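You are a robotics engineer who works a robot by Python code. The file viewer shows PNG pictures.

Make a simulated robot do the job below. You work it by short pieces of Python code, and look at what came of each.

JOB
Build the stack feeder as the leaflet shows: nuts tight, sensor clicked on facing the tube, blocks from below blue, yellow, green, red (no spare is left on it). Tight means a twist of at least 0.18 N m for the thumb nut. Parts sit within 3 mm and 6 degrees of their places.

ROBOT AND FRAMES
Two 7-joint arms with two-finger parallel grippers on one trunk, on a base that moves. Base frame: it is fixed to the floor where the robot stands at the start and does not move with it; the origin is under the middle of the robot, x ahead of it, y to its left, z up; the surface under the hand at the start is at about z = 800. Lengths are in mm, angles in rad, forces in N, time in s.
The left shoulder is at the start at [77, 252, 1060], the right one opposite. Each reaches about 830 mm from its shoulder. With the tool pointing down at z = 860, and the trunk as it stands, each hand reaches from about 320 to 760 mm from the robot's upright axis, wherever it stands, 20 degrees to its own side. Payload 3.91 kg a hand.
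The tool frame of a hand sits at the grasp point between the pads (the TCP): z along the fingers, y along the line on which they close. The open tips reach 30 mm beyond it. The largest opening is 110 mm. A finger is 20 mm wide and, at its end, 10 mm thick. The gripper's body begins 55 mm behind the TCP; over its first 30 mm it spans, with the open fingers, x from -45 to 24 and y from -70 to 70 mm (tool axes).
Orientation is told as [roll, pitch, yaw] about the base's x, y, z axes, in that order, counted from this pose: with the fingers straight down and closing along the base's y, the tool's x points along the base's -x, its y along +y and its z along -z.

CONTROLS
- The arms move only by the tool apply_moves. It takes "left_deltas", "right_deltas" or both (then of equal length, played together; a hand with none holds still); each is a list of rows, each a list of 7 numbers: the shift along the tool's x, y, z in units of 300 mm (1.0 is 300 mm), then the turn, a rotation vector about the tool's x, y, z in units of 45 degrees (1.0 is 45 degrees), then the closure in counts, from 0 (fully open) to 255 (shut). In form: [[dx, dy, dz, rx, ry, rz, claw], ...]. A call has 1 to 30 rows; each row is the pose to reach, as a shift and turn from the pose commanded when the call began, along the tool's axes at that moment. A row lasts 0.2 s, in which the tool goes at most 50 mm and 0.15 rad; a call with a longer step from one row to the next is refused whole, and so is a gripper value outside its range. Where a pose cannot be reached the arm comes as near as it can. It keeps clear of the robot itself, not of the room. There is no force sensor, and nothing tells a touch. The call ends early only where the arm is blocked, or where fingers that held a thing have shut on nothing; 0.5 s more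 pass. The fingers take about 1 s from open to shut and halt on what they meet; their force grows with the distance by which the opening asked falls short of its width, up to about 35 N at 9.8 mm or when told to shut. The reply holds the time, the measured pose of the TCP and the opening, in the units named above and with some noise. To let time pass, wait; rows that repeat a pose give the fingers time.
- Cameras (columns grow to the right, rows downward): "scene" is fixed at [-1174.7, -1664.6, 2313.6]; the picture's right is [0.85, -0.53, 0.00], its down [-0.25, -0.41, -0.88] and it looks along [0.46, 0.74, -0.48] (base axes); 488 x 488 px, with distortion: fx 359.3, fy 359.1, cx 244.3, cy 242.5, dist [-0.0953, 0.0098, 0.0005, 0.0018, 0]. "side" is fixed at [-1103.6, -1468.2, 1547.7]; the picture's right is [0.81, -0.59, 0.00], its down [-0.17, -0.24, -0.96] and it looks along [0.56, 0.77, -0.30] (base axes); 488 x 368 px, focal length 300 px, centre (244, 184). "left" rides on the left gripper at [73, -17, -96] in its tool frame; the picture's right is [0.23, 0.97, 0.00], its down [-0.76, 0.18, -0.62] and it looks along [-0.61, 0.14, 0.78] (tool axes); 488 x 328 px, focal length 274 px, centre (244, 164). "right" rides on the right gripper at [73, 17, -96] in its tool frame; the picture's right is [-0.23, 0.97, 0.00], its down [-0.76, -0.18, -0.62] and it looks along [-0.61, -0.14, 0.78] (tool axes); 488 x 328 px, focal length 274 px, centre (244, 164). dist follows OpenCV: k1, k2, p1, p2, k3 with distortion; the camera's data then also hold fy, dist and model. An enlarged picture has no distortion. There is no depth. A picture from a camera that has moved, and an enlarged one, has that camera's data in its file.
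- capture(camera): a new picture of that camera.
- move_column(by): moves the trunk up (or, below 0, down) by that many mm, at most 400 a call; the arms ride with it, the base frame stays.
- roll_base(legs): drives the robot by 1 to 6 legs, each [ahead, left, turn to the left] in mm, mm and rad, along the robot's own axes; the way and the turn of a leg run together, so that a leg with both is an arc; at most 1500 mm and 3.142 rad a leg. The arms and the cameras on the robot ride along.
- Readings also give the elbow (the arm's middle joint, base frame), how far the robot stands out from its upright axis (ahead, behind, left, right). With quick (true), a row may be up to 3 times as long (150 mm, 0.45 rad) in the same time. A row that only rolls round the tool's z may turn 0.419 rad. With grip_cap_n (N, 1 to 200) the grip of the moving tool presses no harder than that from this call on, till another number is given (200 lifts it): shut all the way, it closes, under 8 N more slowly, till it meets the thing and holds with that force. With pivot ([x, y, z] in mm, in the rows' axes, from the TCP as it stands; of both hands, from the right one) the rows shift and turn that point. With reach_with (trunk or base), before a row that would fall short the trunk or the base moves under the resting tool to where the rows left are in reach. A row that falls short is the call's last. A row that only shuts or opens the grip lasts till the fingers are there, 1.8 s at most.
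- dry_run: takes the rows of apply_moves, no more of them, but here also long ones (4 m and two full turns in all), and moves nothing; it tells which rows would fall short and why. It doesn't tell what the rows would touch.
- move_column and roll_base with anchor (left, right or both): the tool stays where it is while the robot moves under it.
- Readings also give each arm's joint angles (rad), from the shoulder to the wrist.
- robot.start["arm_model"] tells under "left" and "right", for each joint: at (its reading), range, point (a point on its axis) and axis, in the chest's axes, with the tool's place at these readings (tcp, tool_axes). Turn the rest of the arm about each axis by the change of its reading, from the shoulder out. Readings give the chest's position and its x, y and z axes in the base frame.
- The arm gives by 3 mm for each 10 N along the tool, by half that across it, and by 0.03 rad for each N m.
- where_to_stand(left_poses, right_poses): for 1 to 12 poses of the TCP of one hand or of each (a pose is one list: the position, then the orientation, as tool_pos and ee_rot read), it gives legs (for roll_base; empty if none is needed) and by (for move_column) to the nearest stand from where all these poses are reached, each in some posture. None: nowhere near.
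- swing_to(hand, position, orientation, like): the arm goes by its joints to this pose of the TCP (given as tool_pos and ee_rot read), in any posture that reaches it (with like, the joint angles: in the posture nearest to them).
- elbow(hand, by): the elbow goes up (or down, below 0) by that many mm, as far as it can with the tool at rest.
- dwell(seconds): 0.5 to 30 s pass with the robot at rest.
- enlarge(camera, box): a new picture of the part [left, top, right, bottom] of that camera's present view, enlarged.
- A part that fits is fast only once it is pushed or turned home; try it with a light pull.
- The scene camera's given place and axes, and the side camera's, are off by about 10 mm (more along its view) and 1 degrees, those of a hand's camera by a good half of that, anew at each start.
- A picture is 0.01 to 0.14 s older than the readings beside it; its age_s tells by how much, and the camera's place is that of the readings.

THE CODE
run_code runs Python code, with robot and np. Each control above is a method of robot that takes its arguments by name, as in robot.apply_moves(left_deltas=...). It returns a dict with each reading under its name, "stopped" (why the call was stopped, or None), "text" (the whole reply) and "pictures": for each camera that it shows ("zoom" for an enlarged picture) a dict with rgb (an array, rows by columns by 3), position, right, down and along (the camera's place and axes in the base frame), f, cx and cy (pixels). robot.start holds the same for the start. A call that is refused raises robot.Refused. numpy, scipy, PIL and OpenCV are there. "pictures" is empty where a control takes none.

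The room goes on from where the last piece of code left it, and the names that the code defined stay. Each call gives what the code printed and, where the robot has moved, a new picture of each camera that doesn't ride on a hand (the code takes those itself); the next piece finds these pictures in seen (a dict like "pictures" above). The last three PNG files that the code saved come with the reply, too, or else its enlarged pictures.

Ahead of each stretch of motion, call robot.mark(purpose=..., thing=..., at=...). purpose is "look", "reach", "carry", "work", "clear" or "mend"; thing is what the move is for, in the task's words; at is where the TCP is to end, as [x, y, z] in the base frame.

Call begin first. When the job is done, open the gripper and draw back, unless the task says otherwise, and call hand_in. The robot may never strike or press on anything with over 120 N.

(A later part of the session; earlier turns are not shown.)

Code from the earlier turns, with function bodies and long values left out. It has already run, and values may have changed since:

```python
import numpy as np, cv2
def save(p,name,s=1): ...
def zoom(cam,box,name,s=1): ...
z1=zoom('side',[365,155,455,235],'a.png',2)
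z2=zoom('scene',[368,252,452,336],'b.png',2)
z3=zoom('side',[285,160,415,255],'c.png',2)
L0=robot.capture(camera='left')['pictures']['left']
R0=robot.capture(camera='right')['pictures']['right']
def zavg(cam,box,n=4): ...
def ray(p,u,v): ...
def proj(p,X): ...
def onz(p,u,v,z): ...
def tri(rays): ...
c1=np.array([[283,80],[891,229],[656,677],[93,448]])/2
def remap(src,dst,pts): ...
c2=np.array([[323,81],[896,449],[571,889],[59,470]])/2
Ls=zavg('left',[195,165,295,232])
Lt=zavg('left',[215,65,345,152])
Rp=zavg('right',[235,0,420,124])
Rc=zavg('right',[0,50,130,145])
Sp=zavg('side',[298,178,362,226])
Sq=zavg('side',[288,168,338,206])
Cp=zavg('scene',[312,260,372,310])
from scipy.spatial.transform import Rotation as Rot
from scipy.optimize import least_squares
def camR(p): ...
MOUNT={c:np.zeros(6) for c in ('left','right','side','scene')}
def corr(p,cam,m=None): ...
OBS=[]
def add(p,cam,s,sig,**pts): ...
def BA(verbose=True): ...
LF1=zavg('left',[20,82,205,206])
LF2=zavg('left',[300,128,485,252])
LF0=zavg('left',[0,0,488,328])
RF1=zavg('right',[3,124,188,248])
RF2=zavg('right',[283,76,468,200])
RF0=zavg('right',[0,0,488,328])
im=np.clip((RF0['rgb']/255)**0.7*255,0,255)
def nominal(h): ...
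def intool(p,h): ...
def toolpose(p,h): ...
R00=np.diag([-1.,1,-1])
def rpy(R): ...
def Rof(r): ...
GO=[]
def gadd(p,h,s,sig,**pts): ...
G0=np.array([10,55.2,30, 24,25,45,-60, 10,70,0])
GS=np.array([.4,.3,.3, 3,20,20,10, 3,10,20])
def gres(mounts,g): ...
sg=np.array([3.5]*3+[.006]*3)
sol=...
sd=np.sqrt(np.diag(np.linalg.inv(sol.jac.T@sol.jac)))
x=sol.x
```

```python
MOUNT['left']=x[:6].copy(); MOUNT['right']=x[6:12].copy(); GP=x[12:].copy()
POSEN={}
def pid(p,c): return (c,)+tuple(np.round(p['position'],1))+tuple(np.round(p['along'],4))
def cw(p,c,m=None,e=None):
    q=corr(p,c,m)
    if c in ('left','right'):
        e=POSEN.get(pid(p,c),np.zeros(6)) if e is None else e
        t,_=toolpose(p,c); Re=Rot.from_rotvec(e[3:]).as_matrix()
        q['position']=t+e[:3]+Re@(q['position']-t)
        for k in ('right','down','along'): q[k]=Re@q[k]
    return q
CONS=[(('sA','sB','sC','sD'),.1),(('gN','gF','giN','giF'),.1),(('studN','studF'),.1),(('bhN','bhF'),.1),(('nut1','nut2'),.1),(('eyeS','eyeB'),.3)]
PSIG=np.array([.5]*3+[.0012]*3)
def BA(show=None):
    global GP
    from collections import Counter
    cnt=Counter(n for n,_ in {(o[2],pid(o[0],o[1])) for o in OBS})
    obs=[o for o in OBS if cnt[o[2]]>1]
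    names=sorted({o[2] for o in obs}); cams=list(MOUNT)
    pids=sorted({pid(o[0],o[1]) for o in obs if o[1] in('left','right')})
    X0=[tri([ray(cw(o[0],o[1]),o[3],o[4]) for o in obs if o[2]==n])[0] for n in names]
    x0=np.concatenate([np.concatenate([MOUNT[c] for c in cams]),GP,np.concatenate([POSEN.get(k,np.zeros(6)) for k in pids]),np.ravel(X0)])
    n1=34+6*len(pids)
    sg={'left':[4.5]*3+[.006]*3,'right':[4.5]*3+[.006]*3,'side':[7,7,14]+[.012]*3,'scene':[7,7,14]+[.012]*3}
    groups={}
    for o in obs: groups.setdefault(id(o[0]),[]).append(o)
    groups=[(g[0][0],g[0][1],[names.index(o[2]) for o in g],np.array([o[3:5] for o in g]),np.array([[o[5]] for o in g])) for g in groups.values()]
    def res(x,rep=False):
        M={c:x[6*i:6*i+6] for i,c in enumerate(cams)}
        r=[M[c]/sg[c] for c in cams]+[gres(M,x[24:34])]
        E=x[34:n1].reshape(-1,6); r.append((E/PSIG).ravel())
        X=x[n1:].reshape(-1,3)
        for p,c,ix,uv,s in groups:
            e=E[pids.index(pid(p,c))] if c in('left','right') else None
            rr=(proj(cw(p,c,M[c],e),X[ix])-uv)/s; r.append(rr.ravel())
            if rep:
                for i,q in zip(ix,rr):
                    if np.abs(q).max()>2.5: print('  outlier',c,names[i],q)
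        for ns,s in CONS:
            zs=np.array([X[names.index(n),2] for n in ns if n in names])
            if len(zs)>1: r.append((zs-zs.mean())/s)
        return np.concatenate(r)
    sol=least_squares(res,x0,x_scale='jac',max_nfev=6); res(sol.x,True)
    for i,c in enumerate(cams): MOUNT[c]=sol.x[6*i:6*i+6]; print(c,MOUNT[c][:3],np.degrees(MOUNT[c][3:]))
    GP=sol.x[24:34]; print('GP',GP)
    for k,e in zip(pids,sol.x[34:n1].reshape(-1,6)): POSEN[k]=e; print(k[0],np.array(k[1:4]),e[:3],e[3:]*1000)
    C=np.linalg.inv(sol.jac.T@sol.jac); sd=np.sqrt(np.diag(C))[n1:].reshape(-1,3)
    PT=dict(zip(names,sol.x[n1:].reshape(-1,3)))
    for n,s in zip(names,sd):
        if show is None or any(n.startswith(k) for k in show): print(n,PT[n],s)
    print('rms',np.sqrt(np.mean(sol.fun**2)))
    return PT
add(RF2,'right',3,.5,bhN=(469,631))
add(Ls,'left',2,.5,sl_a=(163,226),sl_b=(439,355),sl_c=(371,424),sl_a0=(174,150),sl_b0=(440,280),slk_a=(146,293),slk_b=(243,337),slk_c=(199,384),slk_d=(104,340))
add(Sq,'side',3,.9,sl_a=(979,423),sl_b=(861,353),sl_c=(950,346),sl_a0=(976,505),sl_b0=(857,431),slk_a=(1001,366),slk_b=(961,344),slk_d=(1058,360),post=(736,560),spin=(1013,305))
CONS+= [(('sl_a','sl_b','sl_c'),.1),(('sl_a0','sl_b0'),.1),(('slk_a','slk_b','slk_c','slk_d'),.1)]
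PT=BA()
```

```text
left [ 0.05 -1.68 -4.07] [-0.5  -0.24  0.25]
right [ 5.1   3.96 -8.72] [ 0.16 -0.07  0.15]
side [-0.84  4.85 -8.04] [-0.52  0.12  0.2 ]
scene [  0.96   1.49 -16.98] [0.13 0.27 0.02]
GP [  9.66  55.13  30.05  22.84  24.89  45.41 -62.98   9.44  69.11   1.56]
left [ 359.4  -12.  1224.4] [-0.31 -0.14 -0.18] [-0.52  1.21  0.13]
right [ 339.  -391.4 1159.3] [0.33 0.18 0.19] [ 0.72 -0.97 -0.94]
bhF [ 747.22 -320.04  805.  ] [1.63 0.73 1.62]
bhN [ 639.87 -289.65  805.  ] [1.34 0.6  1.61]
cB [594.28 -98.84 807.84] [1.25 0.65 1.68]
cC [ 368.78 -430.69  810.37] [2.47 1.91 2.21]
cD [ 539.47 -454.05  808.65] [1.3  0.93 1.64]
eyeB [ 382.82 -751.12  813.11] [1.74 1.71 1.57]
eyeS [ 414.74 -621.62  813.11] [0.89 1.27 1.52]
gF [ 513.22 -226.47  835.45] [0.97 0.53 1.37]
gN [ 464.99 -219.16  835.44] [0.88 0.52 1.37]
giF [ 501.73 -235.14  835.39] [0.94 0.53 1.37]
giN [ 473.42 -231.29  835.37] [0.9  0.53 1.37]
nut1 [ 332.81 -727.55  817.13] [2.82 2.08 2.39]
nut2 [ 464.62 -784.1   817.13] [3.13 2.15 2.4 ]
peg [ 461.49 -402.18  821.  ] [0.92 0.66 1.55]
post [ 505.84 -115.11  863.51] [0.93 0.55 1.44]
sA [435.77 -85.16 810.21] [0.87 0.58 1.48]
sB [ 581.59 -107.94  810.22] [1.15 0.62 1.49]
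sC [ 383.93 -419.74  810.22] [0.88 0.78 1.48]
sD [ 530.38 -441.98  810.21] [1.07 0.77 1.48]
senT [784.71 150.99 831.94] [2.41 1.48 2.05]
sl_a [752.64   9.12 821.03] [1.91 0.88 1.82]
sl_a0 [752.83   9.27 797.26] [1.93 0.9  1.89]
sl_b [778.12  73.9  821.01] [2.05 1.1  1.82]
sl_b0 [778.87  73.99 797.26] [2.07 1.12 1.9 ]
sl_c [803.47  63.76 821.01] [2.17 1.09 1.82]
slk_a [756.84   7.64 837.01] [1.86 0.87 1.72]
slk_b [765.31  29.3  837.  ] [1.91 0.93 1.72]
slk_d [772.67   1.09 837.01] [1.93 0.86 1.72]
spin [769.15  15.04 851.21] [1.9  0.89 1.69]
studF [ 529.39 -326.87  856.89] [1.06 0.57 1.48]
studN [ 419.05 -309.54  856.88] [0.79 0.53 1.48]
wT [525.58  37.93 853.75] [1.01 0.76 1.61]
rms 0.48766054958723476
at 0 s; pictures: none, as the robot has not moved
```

```python
ZT=797.7
def P(p,c,s,u,v,z): return onz(cw(p,c),u/s,v/s,z)
def T(*obs): 
    X,e=tri([ray(cw(p,c),u/s,v/s) for p,c,s,u,v in obs]); return X,np.array(e)
print('blue top',[P(LF1,'left',3,*q,ZT+25) for q in ((815,740),(882,804),(813,836),(745,775))],'bot',[P(LF1,'left',3,*q,ZT) for q in ((847,680),(912,741))])
print('green bot',[P(Cp,'scene',3,*q,ZT) for q in ((1171,288),(1203,331),(1273,327))])
print('red bot',[P(Sp,'side',3,*q,ZT) for q in ((1033,362),(1103,380),(1141,355))])
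print('yellow',P(z2,'scene',2,147,283,ZT+25),P(z2,'scene',2,158,305,ZT+25))
print('table front',[P(z3,'side',2,*q,ZT) for q in ((0,270),(763,662),(976,585))],[P(LF0,'left',3,*q,ZT) for q in ((1025,0),(1340,162))], 'back',P(Sq,'side',3,960,187,ZT),P(z1,'side',2,912,620,ZT))
for a,b in zip(c1*2,c2*2): print('leaflet',T((z1,'side',2,*a),(z2,'scene',2,*b)))
print('tube bot',[P(Lt,'left',2,*q,ZT) for q in ((431,272),(582,221))])
for h in (85,90,95): print('tube top',h,[P(Lt,'left',2,*q,ZT+h) for q in ((473,514),(656,457),(695,599),(523,648))])
print('weight bot',[P(Lt,'left',2,*q,ZT) for q in ((238,61),(348,95))],[P(Lt,'left',2,*q,ZT+27) for q in ((240,117),(355,153),(202,226))])
print('sensor bot',[P(Ls,'left',2,*q,ZT) for q in ((694,356),(764,310),(826,355))],[P(Ls,'left',2,*q,ZT+34) for q in ((704,466),(776,421),(840,464),(768,511))])
print('bridge top',[P(LF1,'left',3,*q,ZT+22) for q in ((57,298),(288,380),(50,452),(80,319),(262,386),(250,507),(75,447))])
print('bridge hole',P(RF2,'right',3,452,633,805.5),P(RF2,'right',3,487,629,805.5))
print('eye hole',P(Rc,'right',2,544,149,813.1),P(Rc,'right',2,585,154,813.1))
print('cyl blocks',[P(Rc,'right',2,*q,ZT+22) for q in ((392,105),(454,105),(499,219),(438,219),(11,104),(72,103),(127,217),(67,216))])
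print('stud',P(Rp,'right',3,724,152,836),P(Rp,'right',3,760,124,836))
zz=zavg('scene',[215,185,345,315]); save(zz,'a.png',2)
zz=zavg('side',[195,190,365,330]); save(zz,'b.png',2)
zz=zavg('side',[362,212,412,242]); save(zz,'c.png',2)
```

```text
blue top [array([ 755.52, -165.97,  822.7 ]), array([ 774.21, -150.42,  822.7 ]), array([ 789.79, -168.1 ,  822.7 ]), array([ 771.6 , -183.71,  822.7 ])] bot [array([ 757.13, -166.39,  797.7 ]), array([ 774.97, -150.53,  797.7 ])]
green bot [array([ 871.6 , -147.71,  797.7 ]), array([ 860.23, -171.48,  797.7 ]), array([ 881.65, -181.99,  797.7 ])]
red bot [array([ 723.38, -219.48,  797.7 ]), array([ 726.79, -243.59,  797.7 ]), array([ 757.14, -236.24,  797.7 ])]
yellow [ 866.25 -352.37  822.7 ] [ 850.85 -374.06  822.7 ]
table front [array([366.83,  26.29, 797.7 ]), array([ 236.4 , -829.62,  797.7 ]), array([ 458.85, -860.97,  797.7 ])] [array([386.08, 129.3 , 797.7 ]), array([416.49, 315.94, 797.7 ])] back [1001.04  222.92  797.7 ] [ 827.76 -919.55  797.7 ]
leaflet (array([ 817.43, -472.11, 1061.87]), array([0.38, 0.38]))
leaflet (array([ 753.26, -885.56, 1061.6 ]), array([0.32, 0.32]))
leaflet (array([ 602.9 , -862.71,  802.09]), array([1.05, 1.05]))
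leaflet (array([ 668.68, -448.43,  803.29]), array([0.23, 0.23]))
tube bot [array([549.75,  80.18, 797.7 ]), array([530.48, 109.38, 797.7 ])]
tube top 85 [array([559.1 ,  84.55, 882.7 ]), array([538.81, 115.12, 882.7 ]), array([568.6, 134.6, 882.7]), array([588.16, 104.39, 882.7 ])]
tube top 90 [array([556.14,  83.13, 887.7 ]), array([536.14, 113.26, 887.7 ]), array([565.5 , 132.46, 887.7 ]), array([584.77, 102.69, 887.7 ])]
tube top 95 [array([553.18,  81.72, 892.7 ]), array([533.48, 111.39, 892.7 ]), array([562.4 , 130.31, 892.7 ]), array([581.39, 100.98, 892.7 ])]
weight bot [array([512.33,  26.64, 797.7 ]), array([514.29,  51.21, 797.7 ])] [array([513.51,  27.15, 824.7 ]), array([515.67,  51.72, 824.7 ]), array([538.12,  24.78, 824.7 ])]
sensor bot [array([789.59, 136.6 , 797.7 ]), array([771.38, 148.05, 797.7 ]), array([782.45, 166.32, 797.7 ])] [array([788.69, 136.48, 831.7 ]), array([770.96, 147.76, 831.7 ]), array([781.34, 165.67, 831.7 ]), array([800.17, 154.7 , 831.7 ])]
bridge top [array([ 664.22, -318.71,  819.7 ]), array([ 675.17, -274.67,  819.7 ]), array([ 707.35, -330.66,  819.7 ]), array([ 668.7 , -315.25,  819.7 ]), array([ 678.09, -280.55,  819.7 ]), array([ 713.56, -289.94,  819.7 ]), array([ 704.64, -324.83,  819.7 ])]
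bridge hole [ 639.01 -293.33  805.5 ] [ 639.62 -286.2   805.5 ]
eye hole [ 413.59 -625.14  813.1 ] [ 416.22 -618.15  813.1 ]
cyl blocks [array([ 398.6 , -642.94,  819.7 ]), array([ 401.21, -631.9 ,  819.7 ]), array([ 422.11, -636.99,  819.7 ]), array([ 419.45, -648.27,  819.7 ]), array([ 382.42, -710.63,  819.7 ]), array([ 384.83, -699.64,  819.7 ]), array([ 405.52, -705.49,  819.7 ]), array([ 402.74, -716.43,  819.7 ])]
stud [ 419.81 -312.31  836.  ] [ 417.44 -307.35  836.  ]
at 0 s; pictures: a.png, b.png, c.png
```

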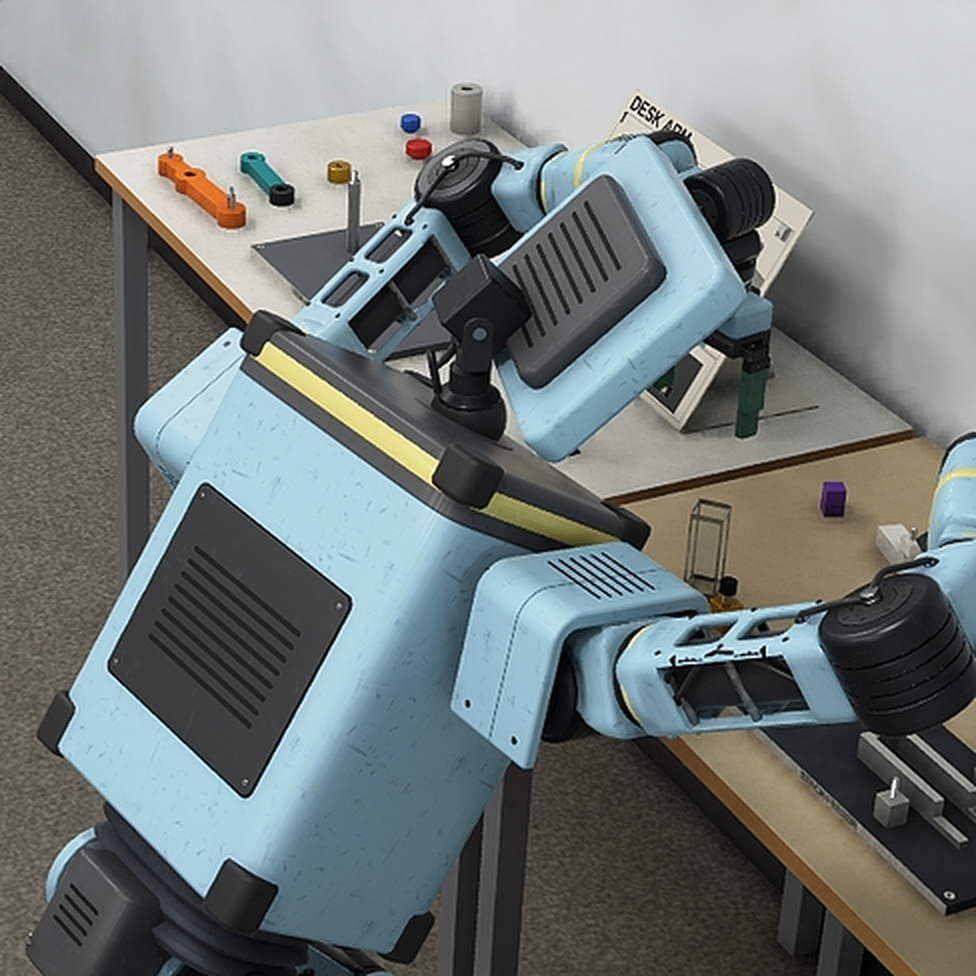

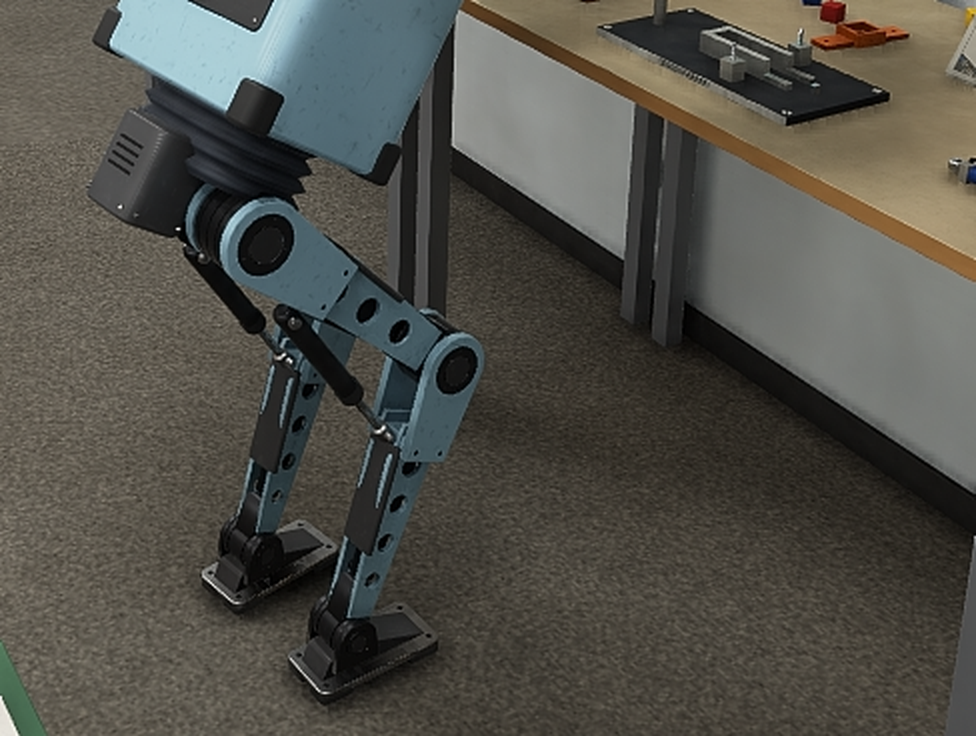

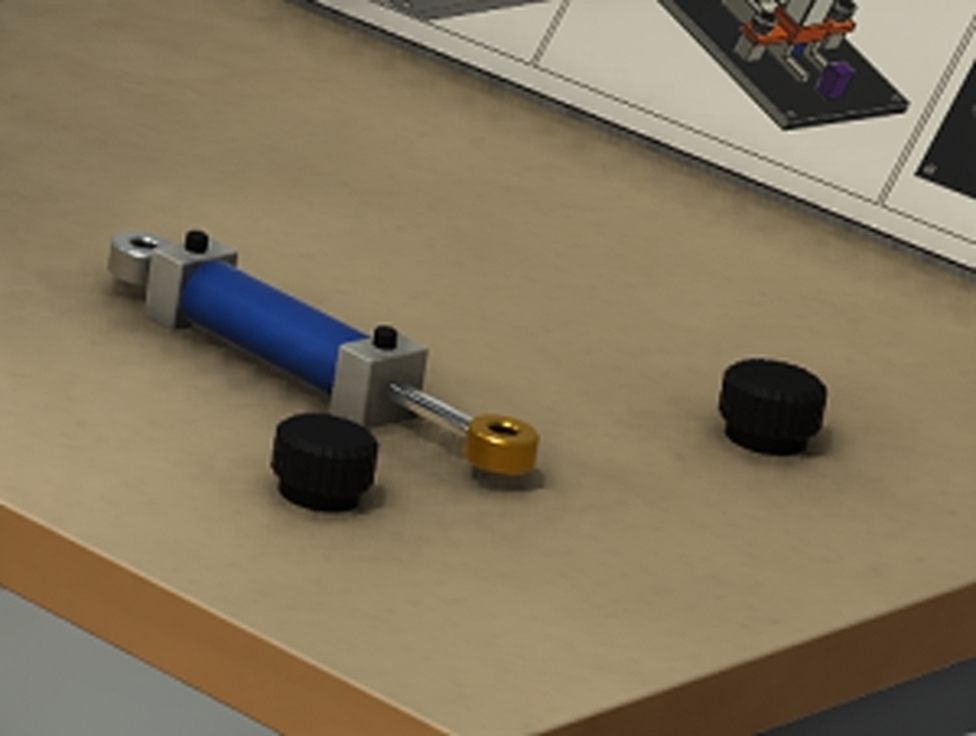

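```python
AM=robot.start['arm_model']
def fk(h,q,allp=False):
    m=AM[h]; R=np.eye(3); t=np.zeros(3); pts=[]
    for i in range(7):
        a=np.array(m['axis'][i]); a=a/np.linalg.norm(a); p=np.array(m['point'][i]); pts.append(R@p+t)
        Ri=cv2.Rodrigues(a*(q[i]-m['at'][i]))[0]; t=t+R@(p-Ri@p); R=R@Ri
    out=(R@np.array(m['tcp'])+t, R@np.array(m['tool_axes']).T)
    return out+(np.array(pts),) if allp else out
CP0=np.array(robot.start['chest position']); CR0=np.array(robot.start['chest axes']).T
def Rz(a): return Rot.from_euler('z',a).as_matrix()
def chest(st): return np.array([st[0],st[1],0])+Rz(st[2])@CP0, Rz(st[2])@CR0
def ik(h,pos,R,ch,q0,w=1.0):
    cp,cr=ch; lo,hi=np.array(AM[h]['range']).T; pt=cr.T@(np.array(pos)-cp); Rt=cr.T@R
    def f(q,w):
        p,r=fk(h,q); return np.r_[p-pt,200*cv2.Rodrigues(r@Rt.T)[0].ravel(),w*(q-q0)]
    s=least_squares(f,np.clip(q0,lo+1e-3,hi-1e-3),bounds=(lo,hi),args=(w,),max_nfev=40)
    p,r,pts=fk(h,s.x,True); return s.x,np.linalg.norm(s.fun[:6]),cp+cr@pts[3]
D=np.radians
def Ry(yaw,tilt=0): return Rz(D(yaw))@Rot.from_euler('y',D(tilt)).as_matrix()@R00
def chain(h,st,poses,q=None):
    ch=chest(st); q=np.array(AM[h]['at']) if q is None else q
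    p,r=fk(h,q); p=ch[0]+ch[1]@p; y=np.degrees(st[2])
    for nm,pos,yaw in poses:
        for s in np.linspace(0,1,9)[1:]:
            q,e,el=ik(h,p+(np.array(pos)-p)*s,Ry(y+(yaw-y)*s),ch,q)
        p=np.array(pos,float);y=yaw; print(h,nm,yaw,q,round(e,1),el.round())
st=(150,-200,D(-8.8))
chain('left',st,[('slider',(769,15,855),68.5),('put',(485,-247,867),-98.8),('tube',(555,105,900),-56.6),('tubeput',(474,-318,940),-98.8),('blue',(773,-167,840),-48),('put',(474,-318,970),-98.8),('green',(878,-165,840),-25),('weight',(526,38,870),-5),('put',(474,-318,990),-98.8),('sensor',(785,151,850),-31),('put',(461,-402,860),-98.8)])
chain('right',st,[('cyl',(402,-674,832),-103.8),('put',(497,-170,880),-98.8),('bridge',(693,-305,832),-15.8),('put',(474,-318,872),-8.8),('nut1',(333,-728,835),-90),('studN',(419,-310,880),-8),('yellow',(870,-370,840),-30)])
chain('right',st,[('cyl',(402,-674,832),76.2),('put',(497,-170,880),81.2)])
print(robot.where_to_stand(left_poses=[[769,15,855,0,0,D(68.5)],[485,-247,867,0,0,D(-98.8)],[878,-165,840,0,0,D(-25)],[526,38,870,0,0,D(-5)],[785,151,850,0,0,D(-31)]],right_poses=[[402,-674,832,0,0,D(-103.8)],[497,-170,880,0,0,D(-98.8)],[419,-310,880,0,0,0],[333,-728,835,0,0,0],[870,-370,840,0,0,D(-30)]])['text'])
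```

```text
left slider 68.5 [ 2.17  0.83 -1.66  1.52 -1.54  1.51 -1.11] 0.0 [ 542.  223. 1064.]
left put -98.8 [ 2.17  0.25 -1.61  2.14 -1.56  1.53 -2.82] 0.0 [ 598.   40. 1070.]
left tube -56.6 [ 1.15  1.28 -0.36  2.38 -1.57  1.93 -3.  ] 11.0 [393. 338. 988.]
left tubeput -98.8 [ 1.97 -0.04 -1.21  1.91 -1.62  1.97 -2.8 ] 0.0 [ 582.  -54. 1012.]
left blue -48 [ 1.88  0.35 -1.22  1.28 -1.88  1.74 -2.96] 0.0 [588.  76. 986.]
left put -98.8 [ 2.08 -0.04 -1.21  1.88 -1.52  1.94 -2.79] 0.0 [ 586.  -53. 1049.]
left green -25 [ 2.1   0.06 -1.59  0.47 -1.58  1.5  -3.  ] 8.0 [ 592.  -25. 1045.]
left weight -5 [ 2.19  1.31 -1.62  2.49 -1.56  1.56 -1.89] 0.0 [ 426.  330. 1063.]
left put -98.8 [ 2.34  0.02 -1.37  1.86 -1.31  1.7  -2.84] 0.0 [ 582.  -33. 1132.]
left sensor -31 [ 2.25  1.04 -1.79  1.48 -1.57  1.44 -3.  ] 24.9 [ 497.  277. 1073.]
left put -98.8 [ 2.16 -0.22 -1.61  1.63 -1.55  1.52 -2.86] 0.0 [ 563. -111. 1065.]
right cyl -103.8 [ 0.77  1.91 -0.54  2.34  1.59 -1.12  2.3 ] 0.0 [ 144. -777. 1157.]
right put -98.8 [-1.    2.57  1.54  2.21  1.67 -1.1   3.  ] 142.4 [ 455. -660. 1058.]
right bridge -15.8 [-1.1   2.57  1.57  1.8   1.45 -1.25  1.36] 87.1 [ 454. -660. 1030.]
right put -8.8 [-0.99  2.57  1.57  2.34  1.57 -1.49  1.77] 24.4 [ 455. -660. 1062.]
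right nut1 -90 [-0.92  1.13  1.39  2.34  1.47 -1.52  1.75] 0.0 [  26. -752. 1043.]
right studN -8 [-0.96  2.57  1.57  2.5   1.61 -1.45  1.91] 31.1 [ 455. -660. 1073.]
right yellow -30 [-1.09  2.57  1.57  1.43  1.46 -1.05  1.24] 146.7 [ 454. -660. 1035.]
right cyl 76.2 [ 0.16  1.17  0.49  2.34  1.34 -1.86 -0.92] 0.0 [ 119. -765.  941.]
right put 81.2 [ 1.79 -0.07 -1.27  1.89  1.32 -1.98  0.28] 0.0 [ 505. -456.  955.]
legs: None
by: None
at 0 s; pictures: scene, side
```

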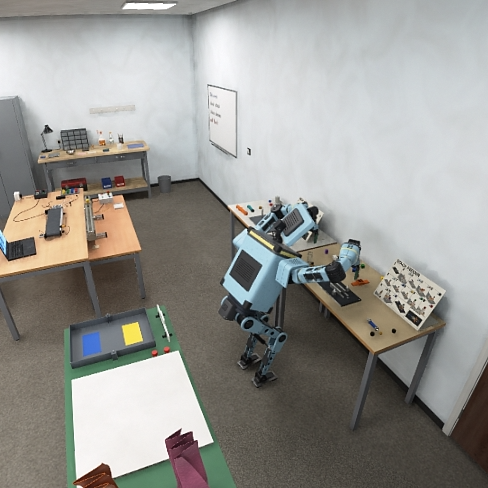

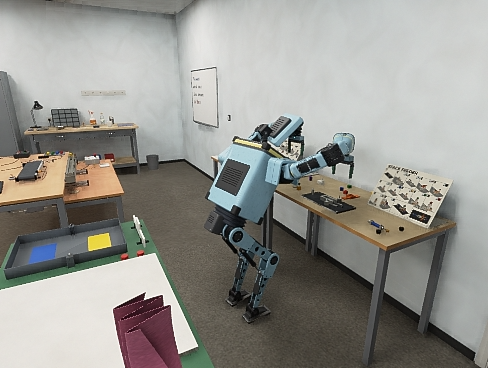

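```python
robot.mark(purpose='reach',thing='slider',at=[769,15,855])
r=robot.roll_base(legs=[[116,-212,float(D(-8.8))]])
print(r['text']); print(r['pictures'].keys())
L1=robot.capture(camera='left')['pictures']['left']; save(L1,'a.png',2)
R1=robot.capture(camera='right')['pictures']['right']; save(R1,'b.png',2)
for p,h in ((L1,'left'),(R1,'right')):
    t,R=toolpose(p,h); print(t,np.degrees(rpy(R)))
```

```text
time_s: 2.9
left_tool_pos: [528.9, -277.7, 1128.1]
left_ee_rot: [0.0, 0.0, -0.152]
left_grip_width: 109.7
left_joint angles: [2.656, 0.208, -1.426, 1.527, -1.059, 1.82, -1.717]
left_elbow: [504.2, 17.6, 1226.3]
right_tool_pos: [447.4, -682.5, 1062.5]
right_ee_rot: [-0.001, -0.002, -0.153]
right_grip_width: 110.1
right_joint angles: [0.386, 2.072, 0.457, 1.915, 2.117, -1.618, 0.518]
right_elbow: [151.0, -770.7, 1225.1]
trunk travel left (down, up): [-322.0, 192.0]
robot x, y, heading: [99.4, -214.7, -0.153]
stands out: [478.0, 312.0, 356.0, 617.0]
chest position: [161.1, -226.1, 1070.0]
chest axes: [[0.8343, -0.1285, -0.5362], [0.1524, 0.9883, 0.0002], [0.5299, -0.0818, 0.8441]]
dict_keys([])
[ 529.47 -278.38 1127.08] [-0.01  0.09 -8.65]
[ 446.91 -681.67 1062.55] [ 0.04  0.03 -8.77]
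at 3 s; pictures: scene, side, a.png, b.png
```

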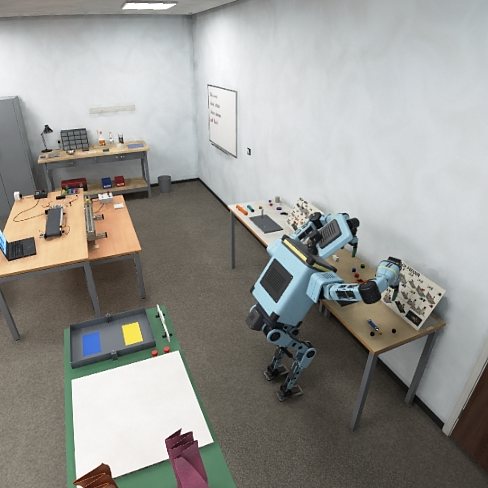

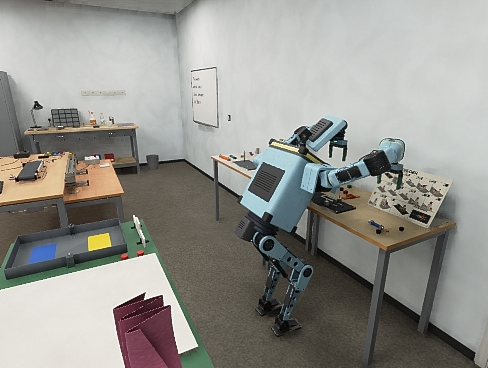

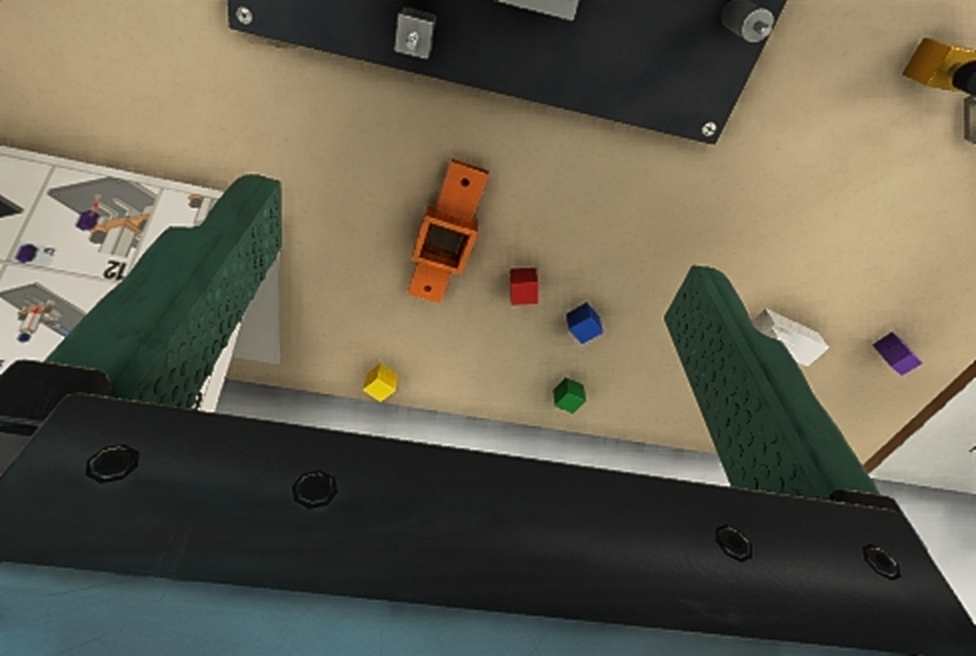

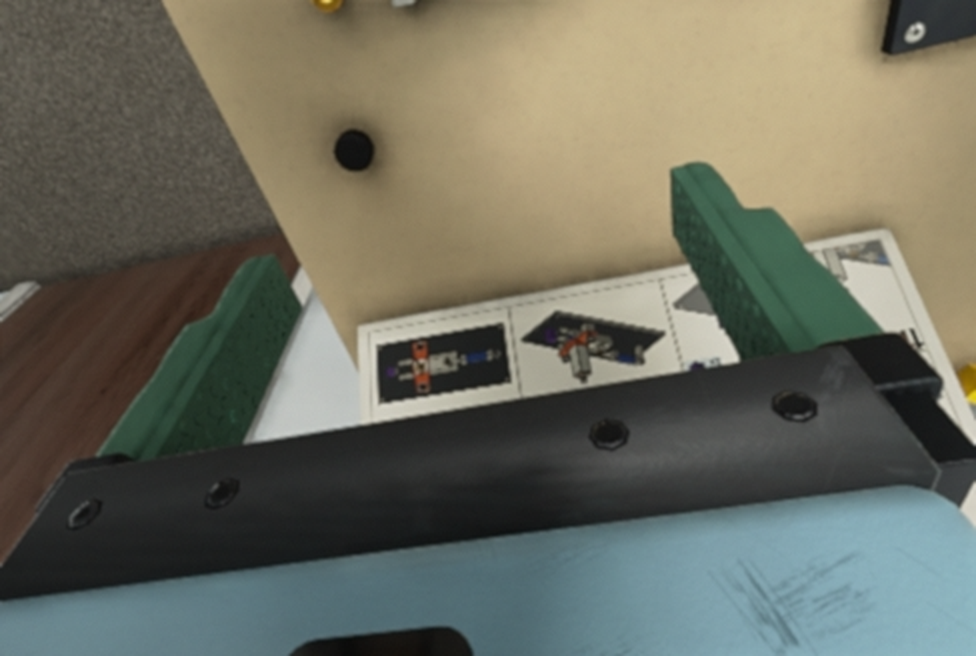

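```python
q=zavg('right',[180,145,340,215]); q2=zavg('right',[182,152,264,207]); save({'rgb':q2['rgb'][::-1,::-1]},'a.png',3)
q2=zavg('right',[256,145,338,200]); save({'rgb':q2['rgb'][::-1,::-1]},'b.png',3)
q2=zavg('left',[0,80,85,137]); save({'rgb':q2['rgb'][::-1,::-1]},'c.png',2)
```

```text
at 3 s; pictures: a.png, b.png, c.png
```

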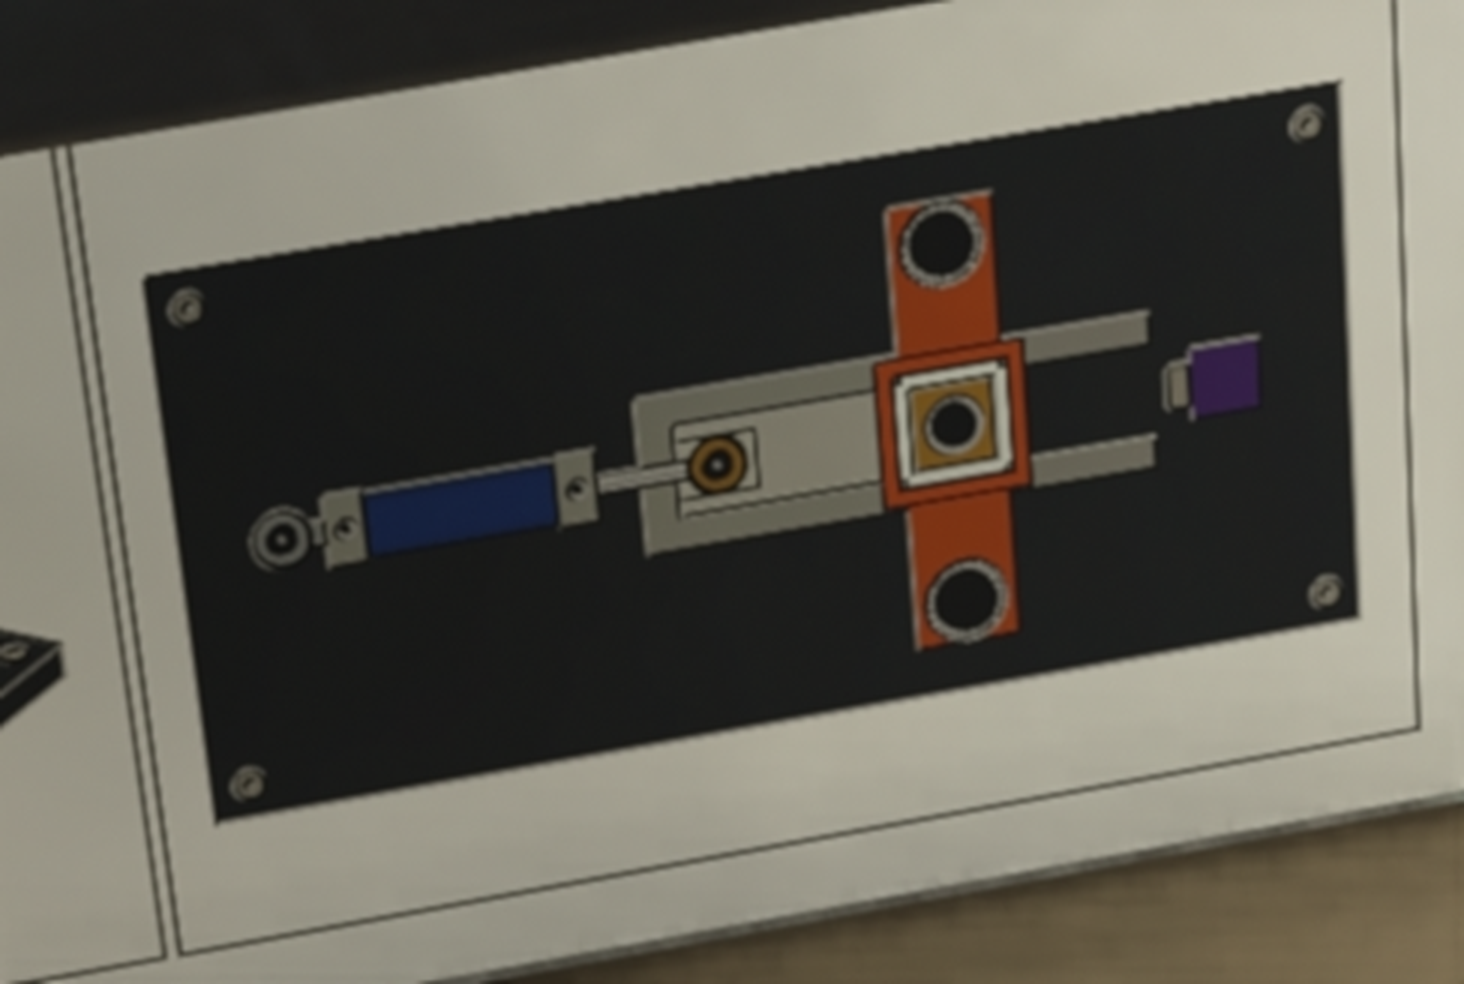

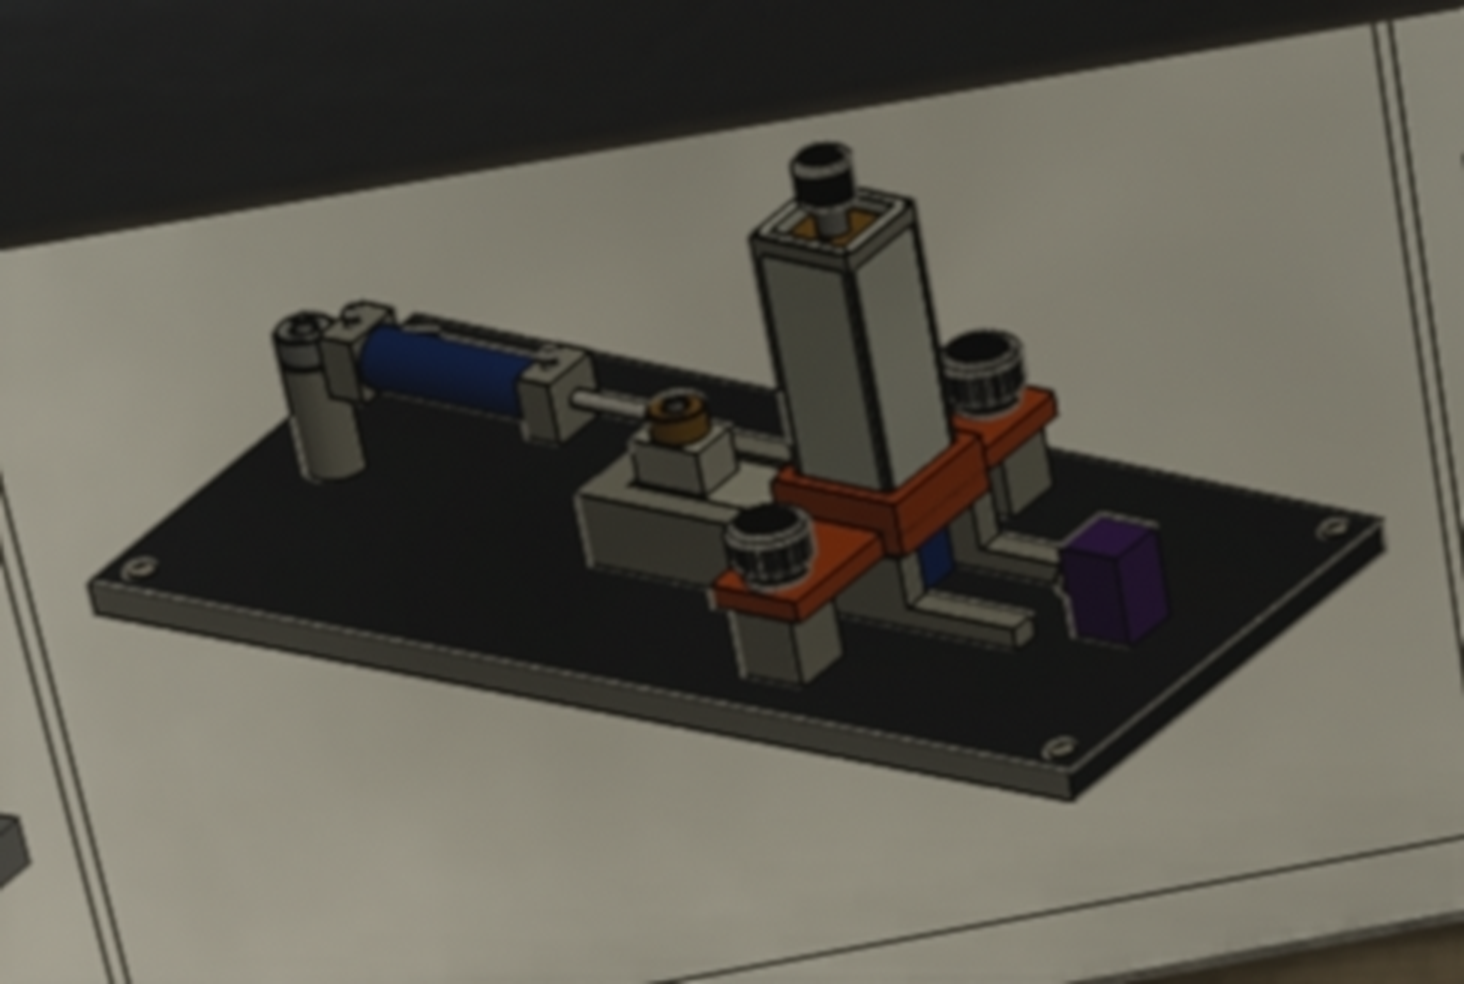

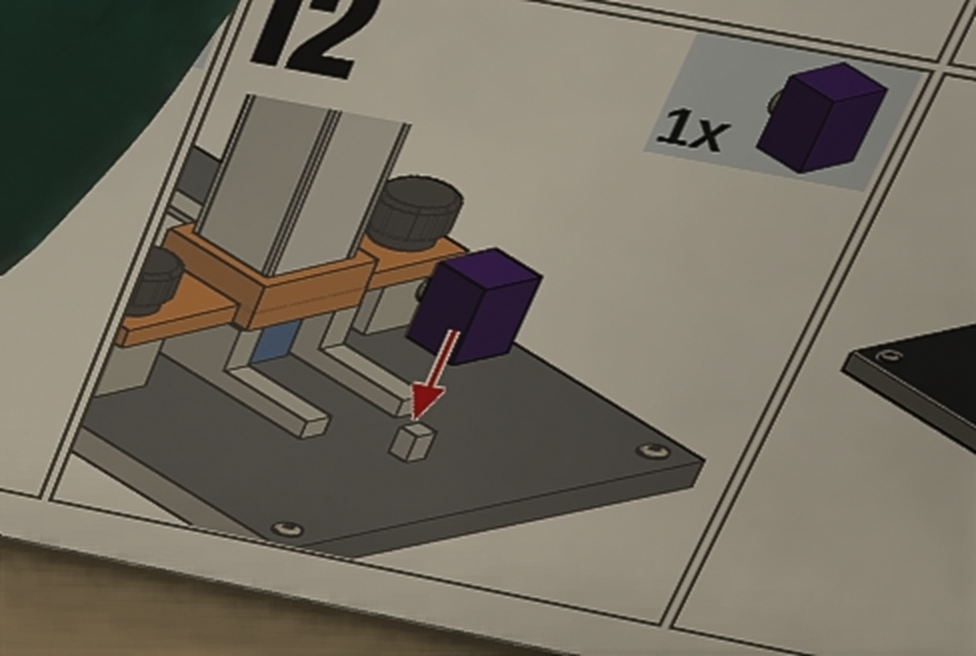

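```python
L1a=zavg('left',[165,76,285,156]); save(L1a,'a.png',3)
L1b=zavg('left',[178,128,308,215]); save(L1b,'b.png',3)
L1c=zavg('left',[372,142,466,205]); save(L1c,'c.png',2)
```

```text
at 3 s; pictures: a.png, b.png, c.png
```

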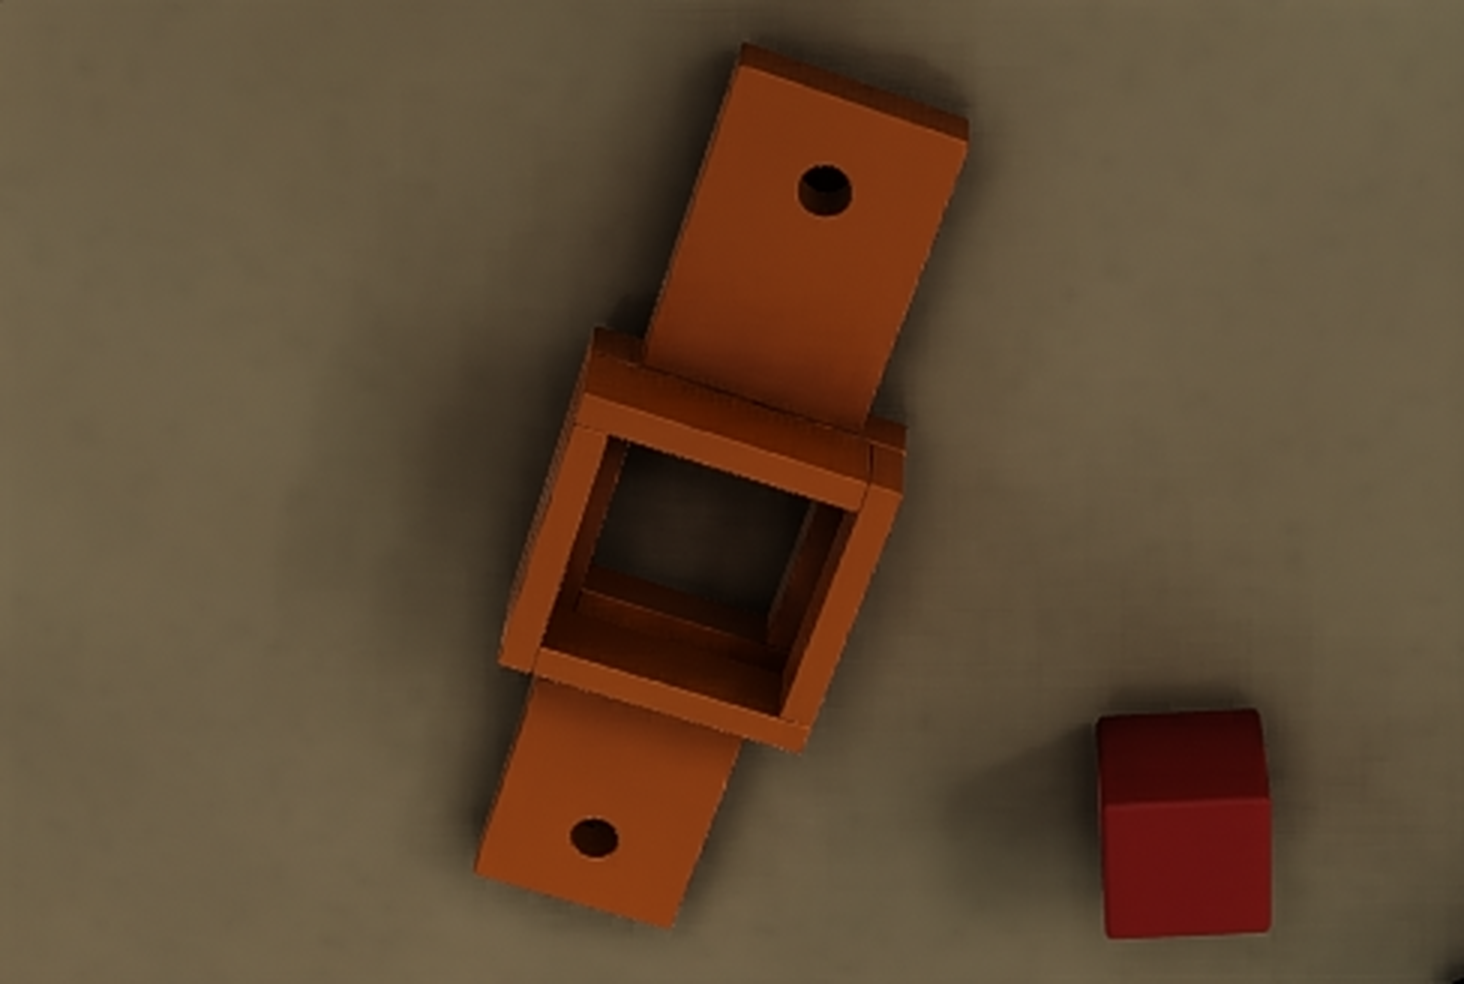

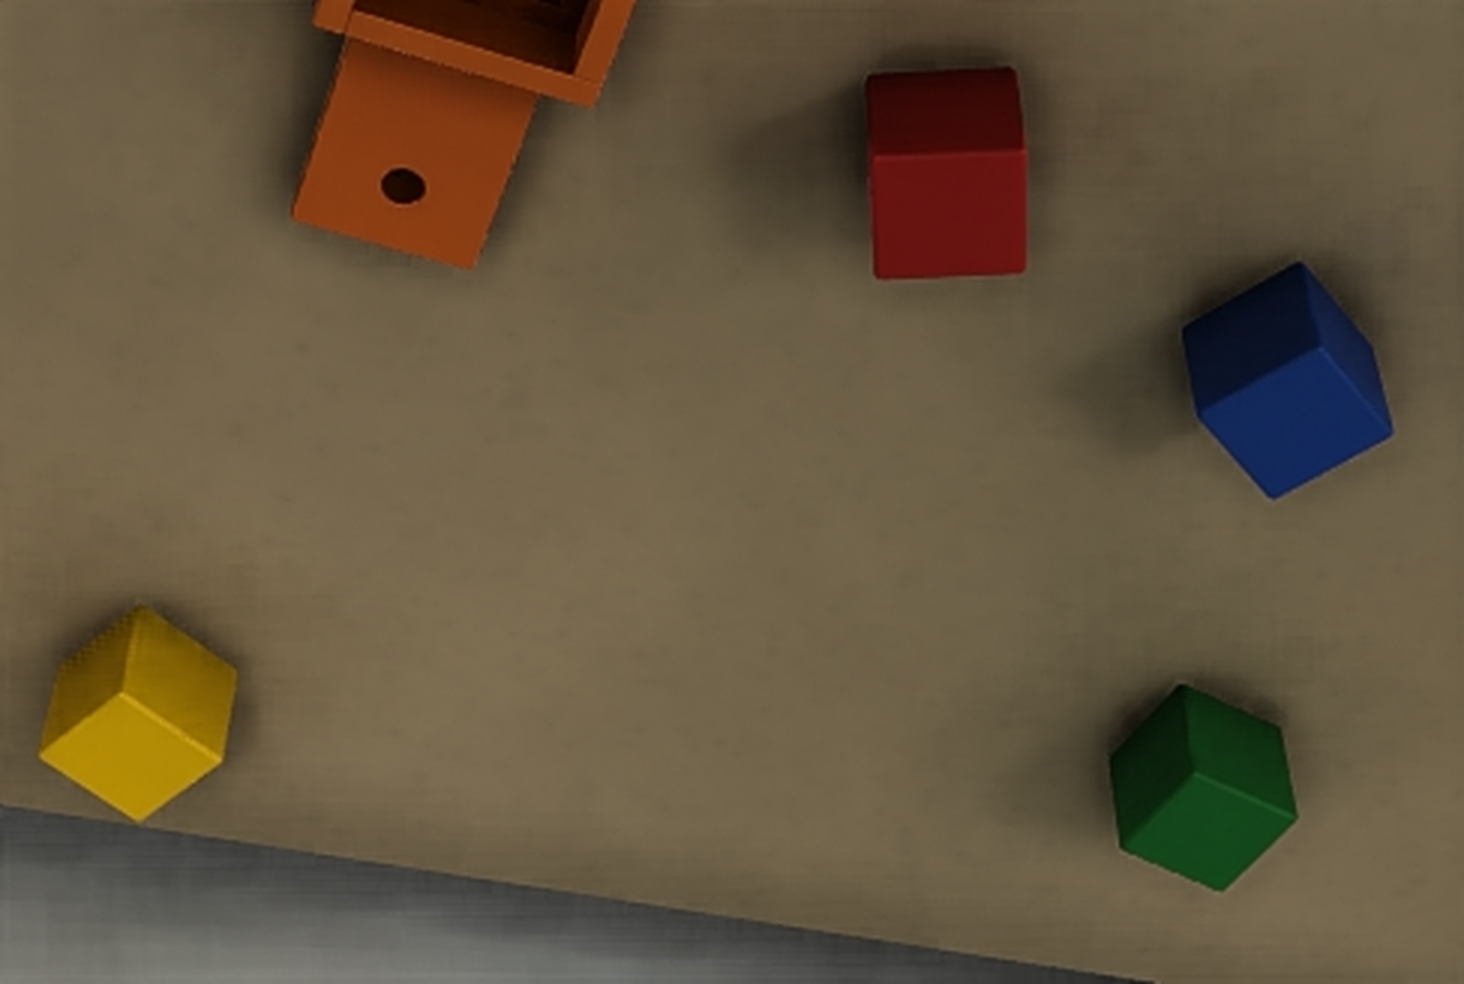

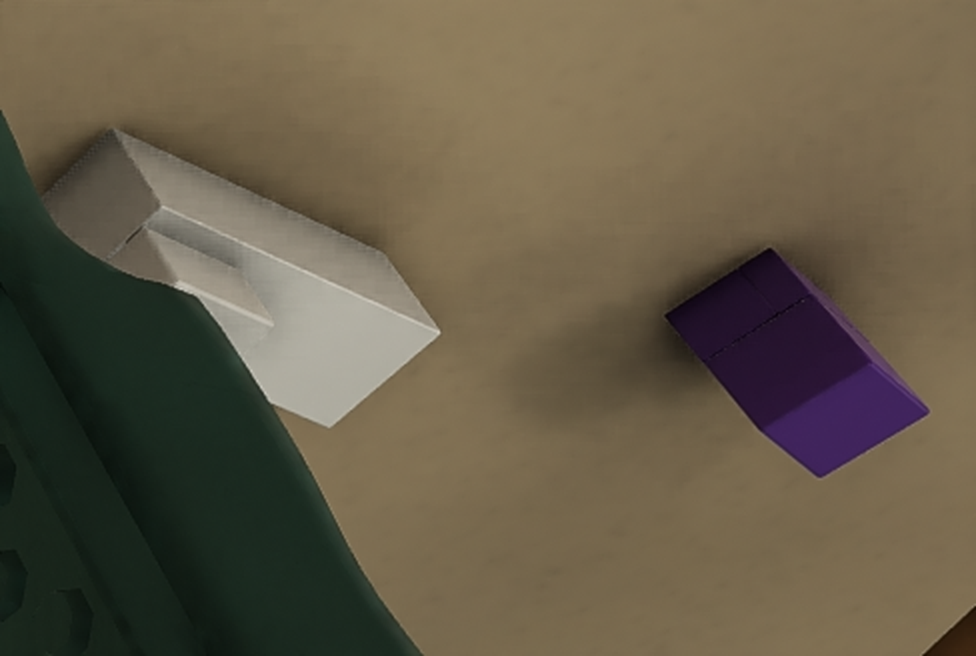

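```python
L1d=zavg('left',[108,0,228,80]); save(L1d,'a.png',2)
L1e=zavg('left',[275,0,395,80]); save(L1e,'b.png',2)
R1a=zavg('right',[110,0,245,90]); save(R1a,'c.png',2)
```

```text
at 3 s; pictures: a.png, b.png, c.png
```

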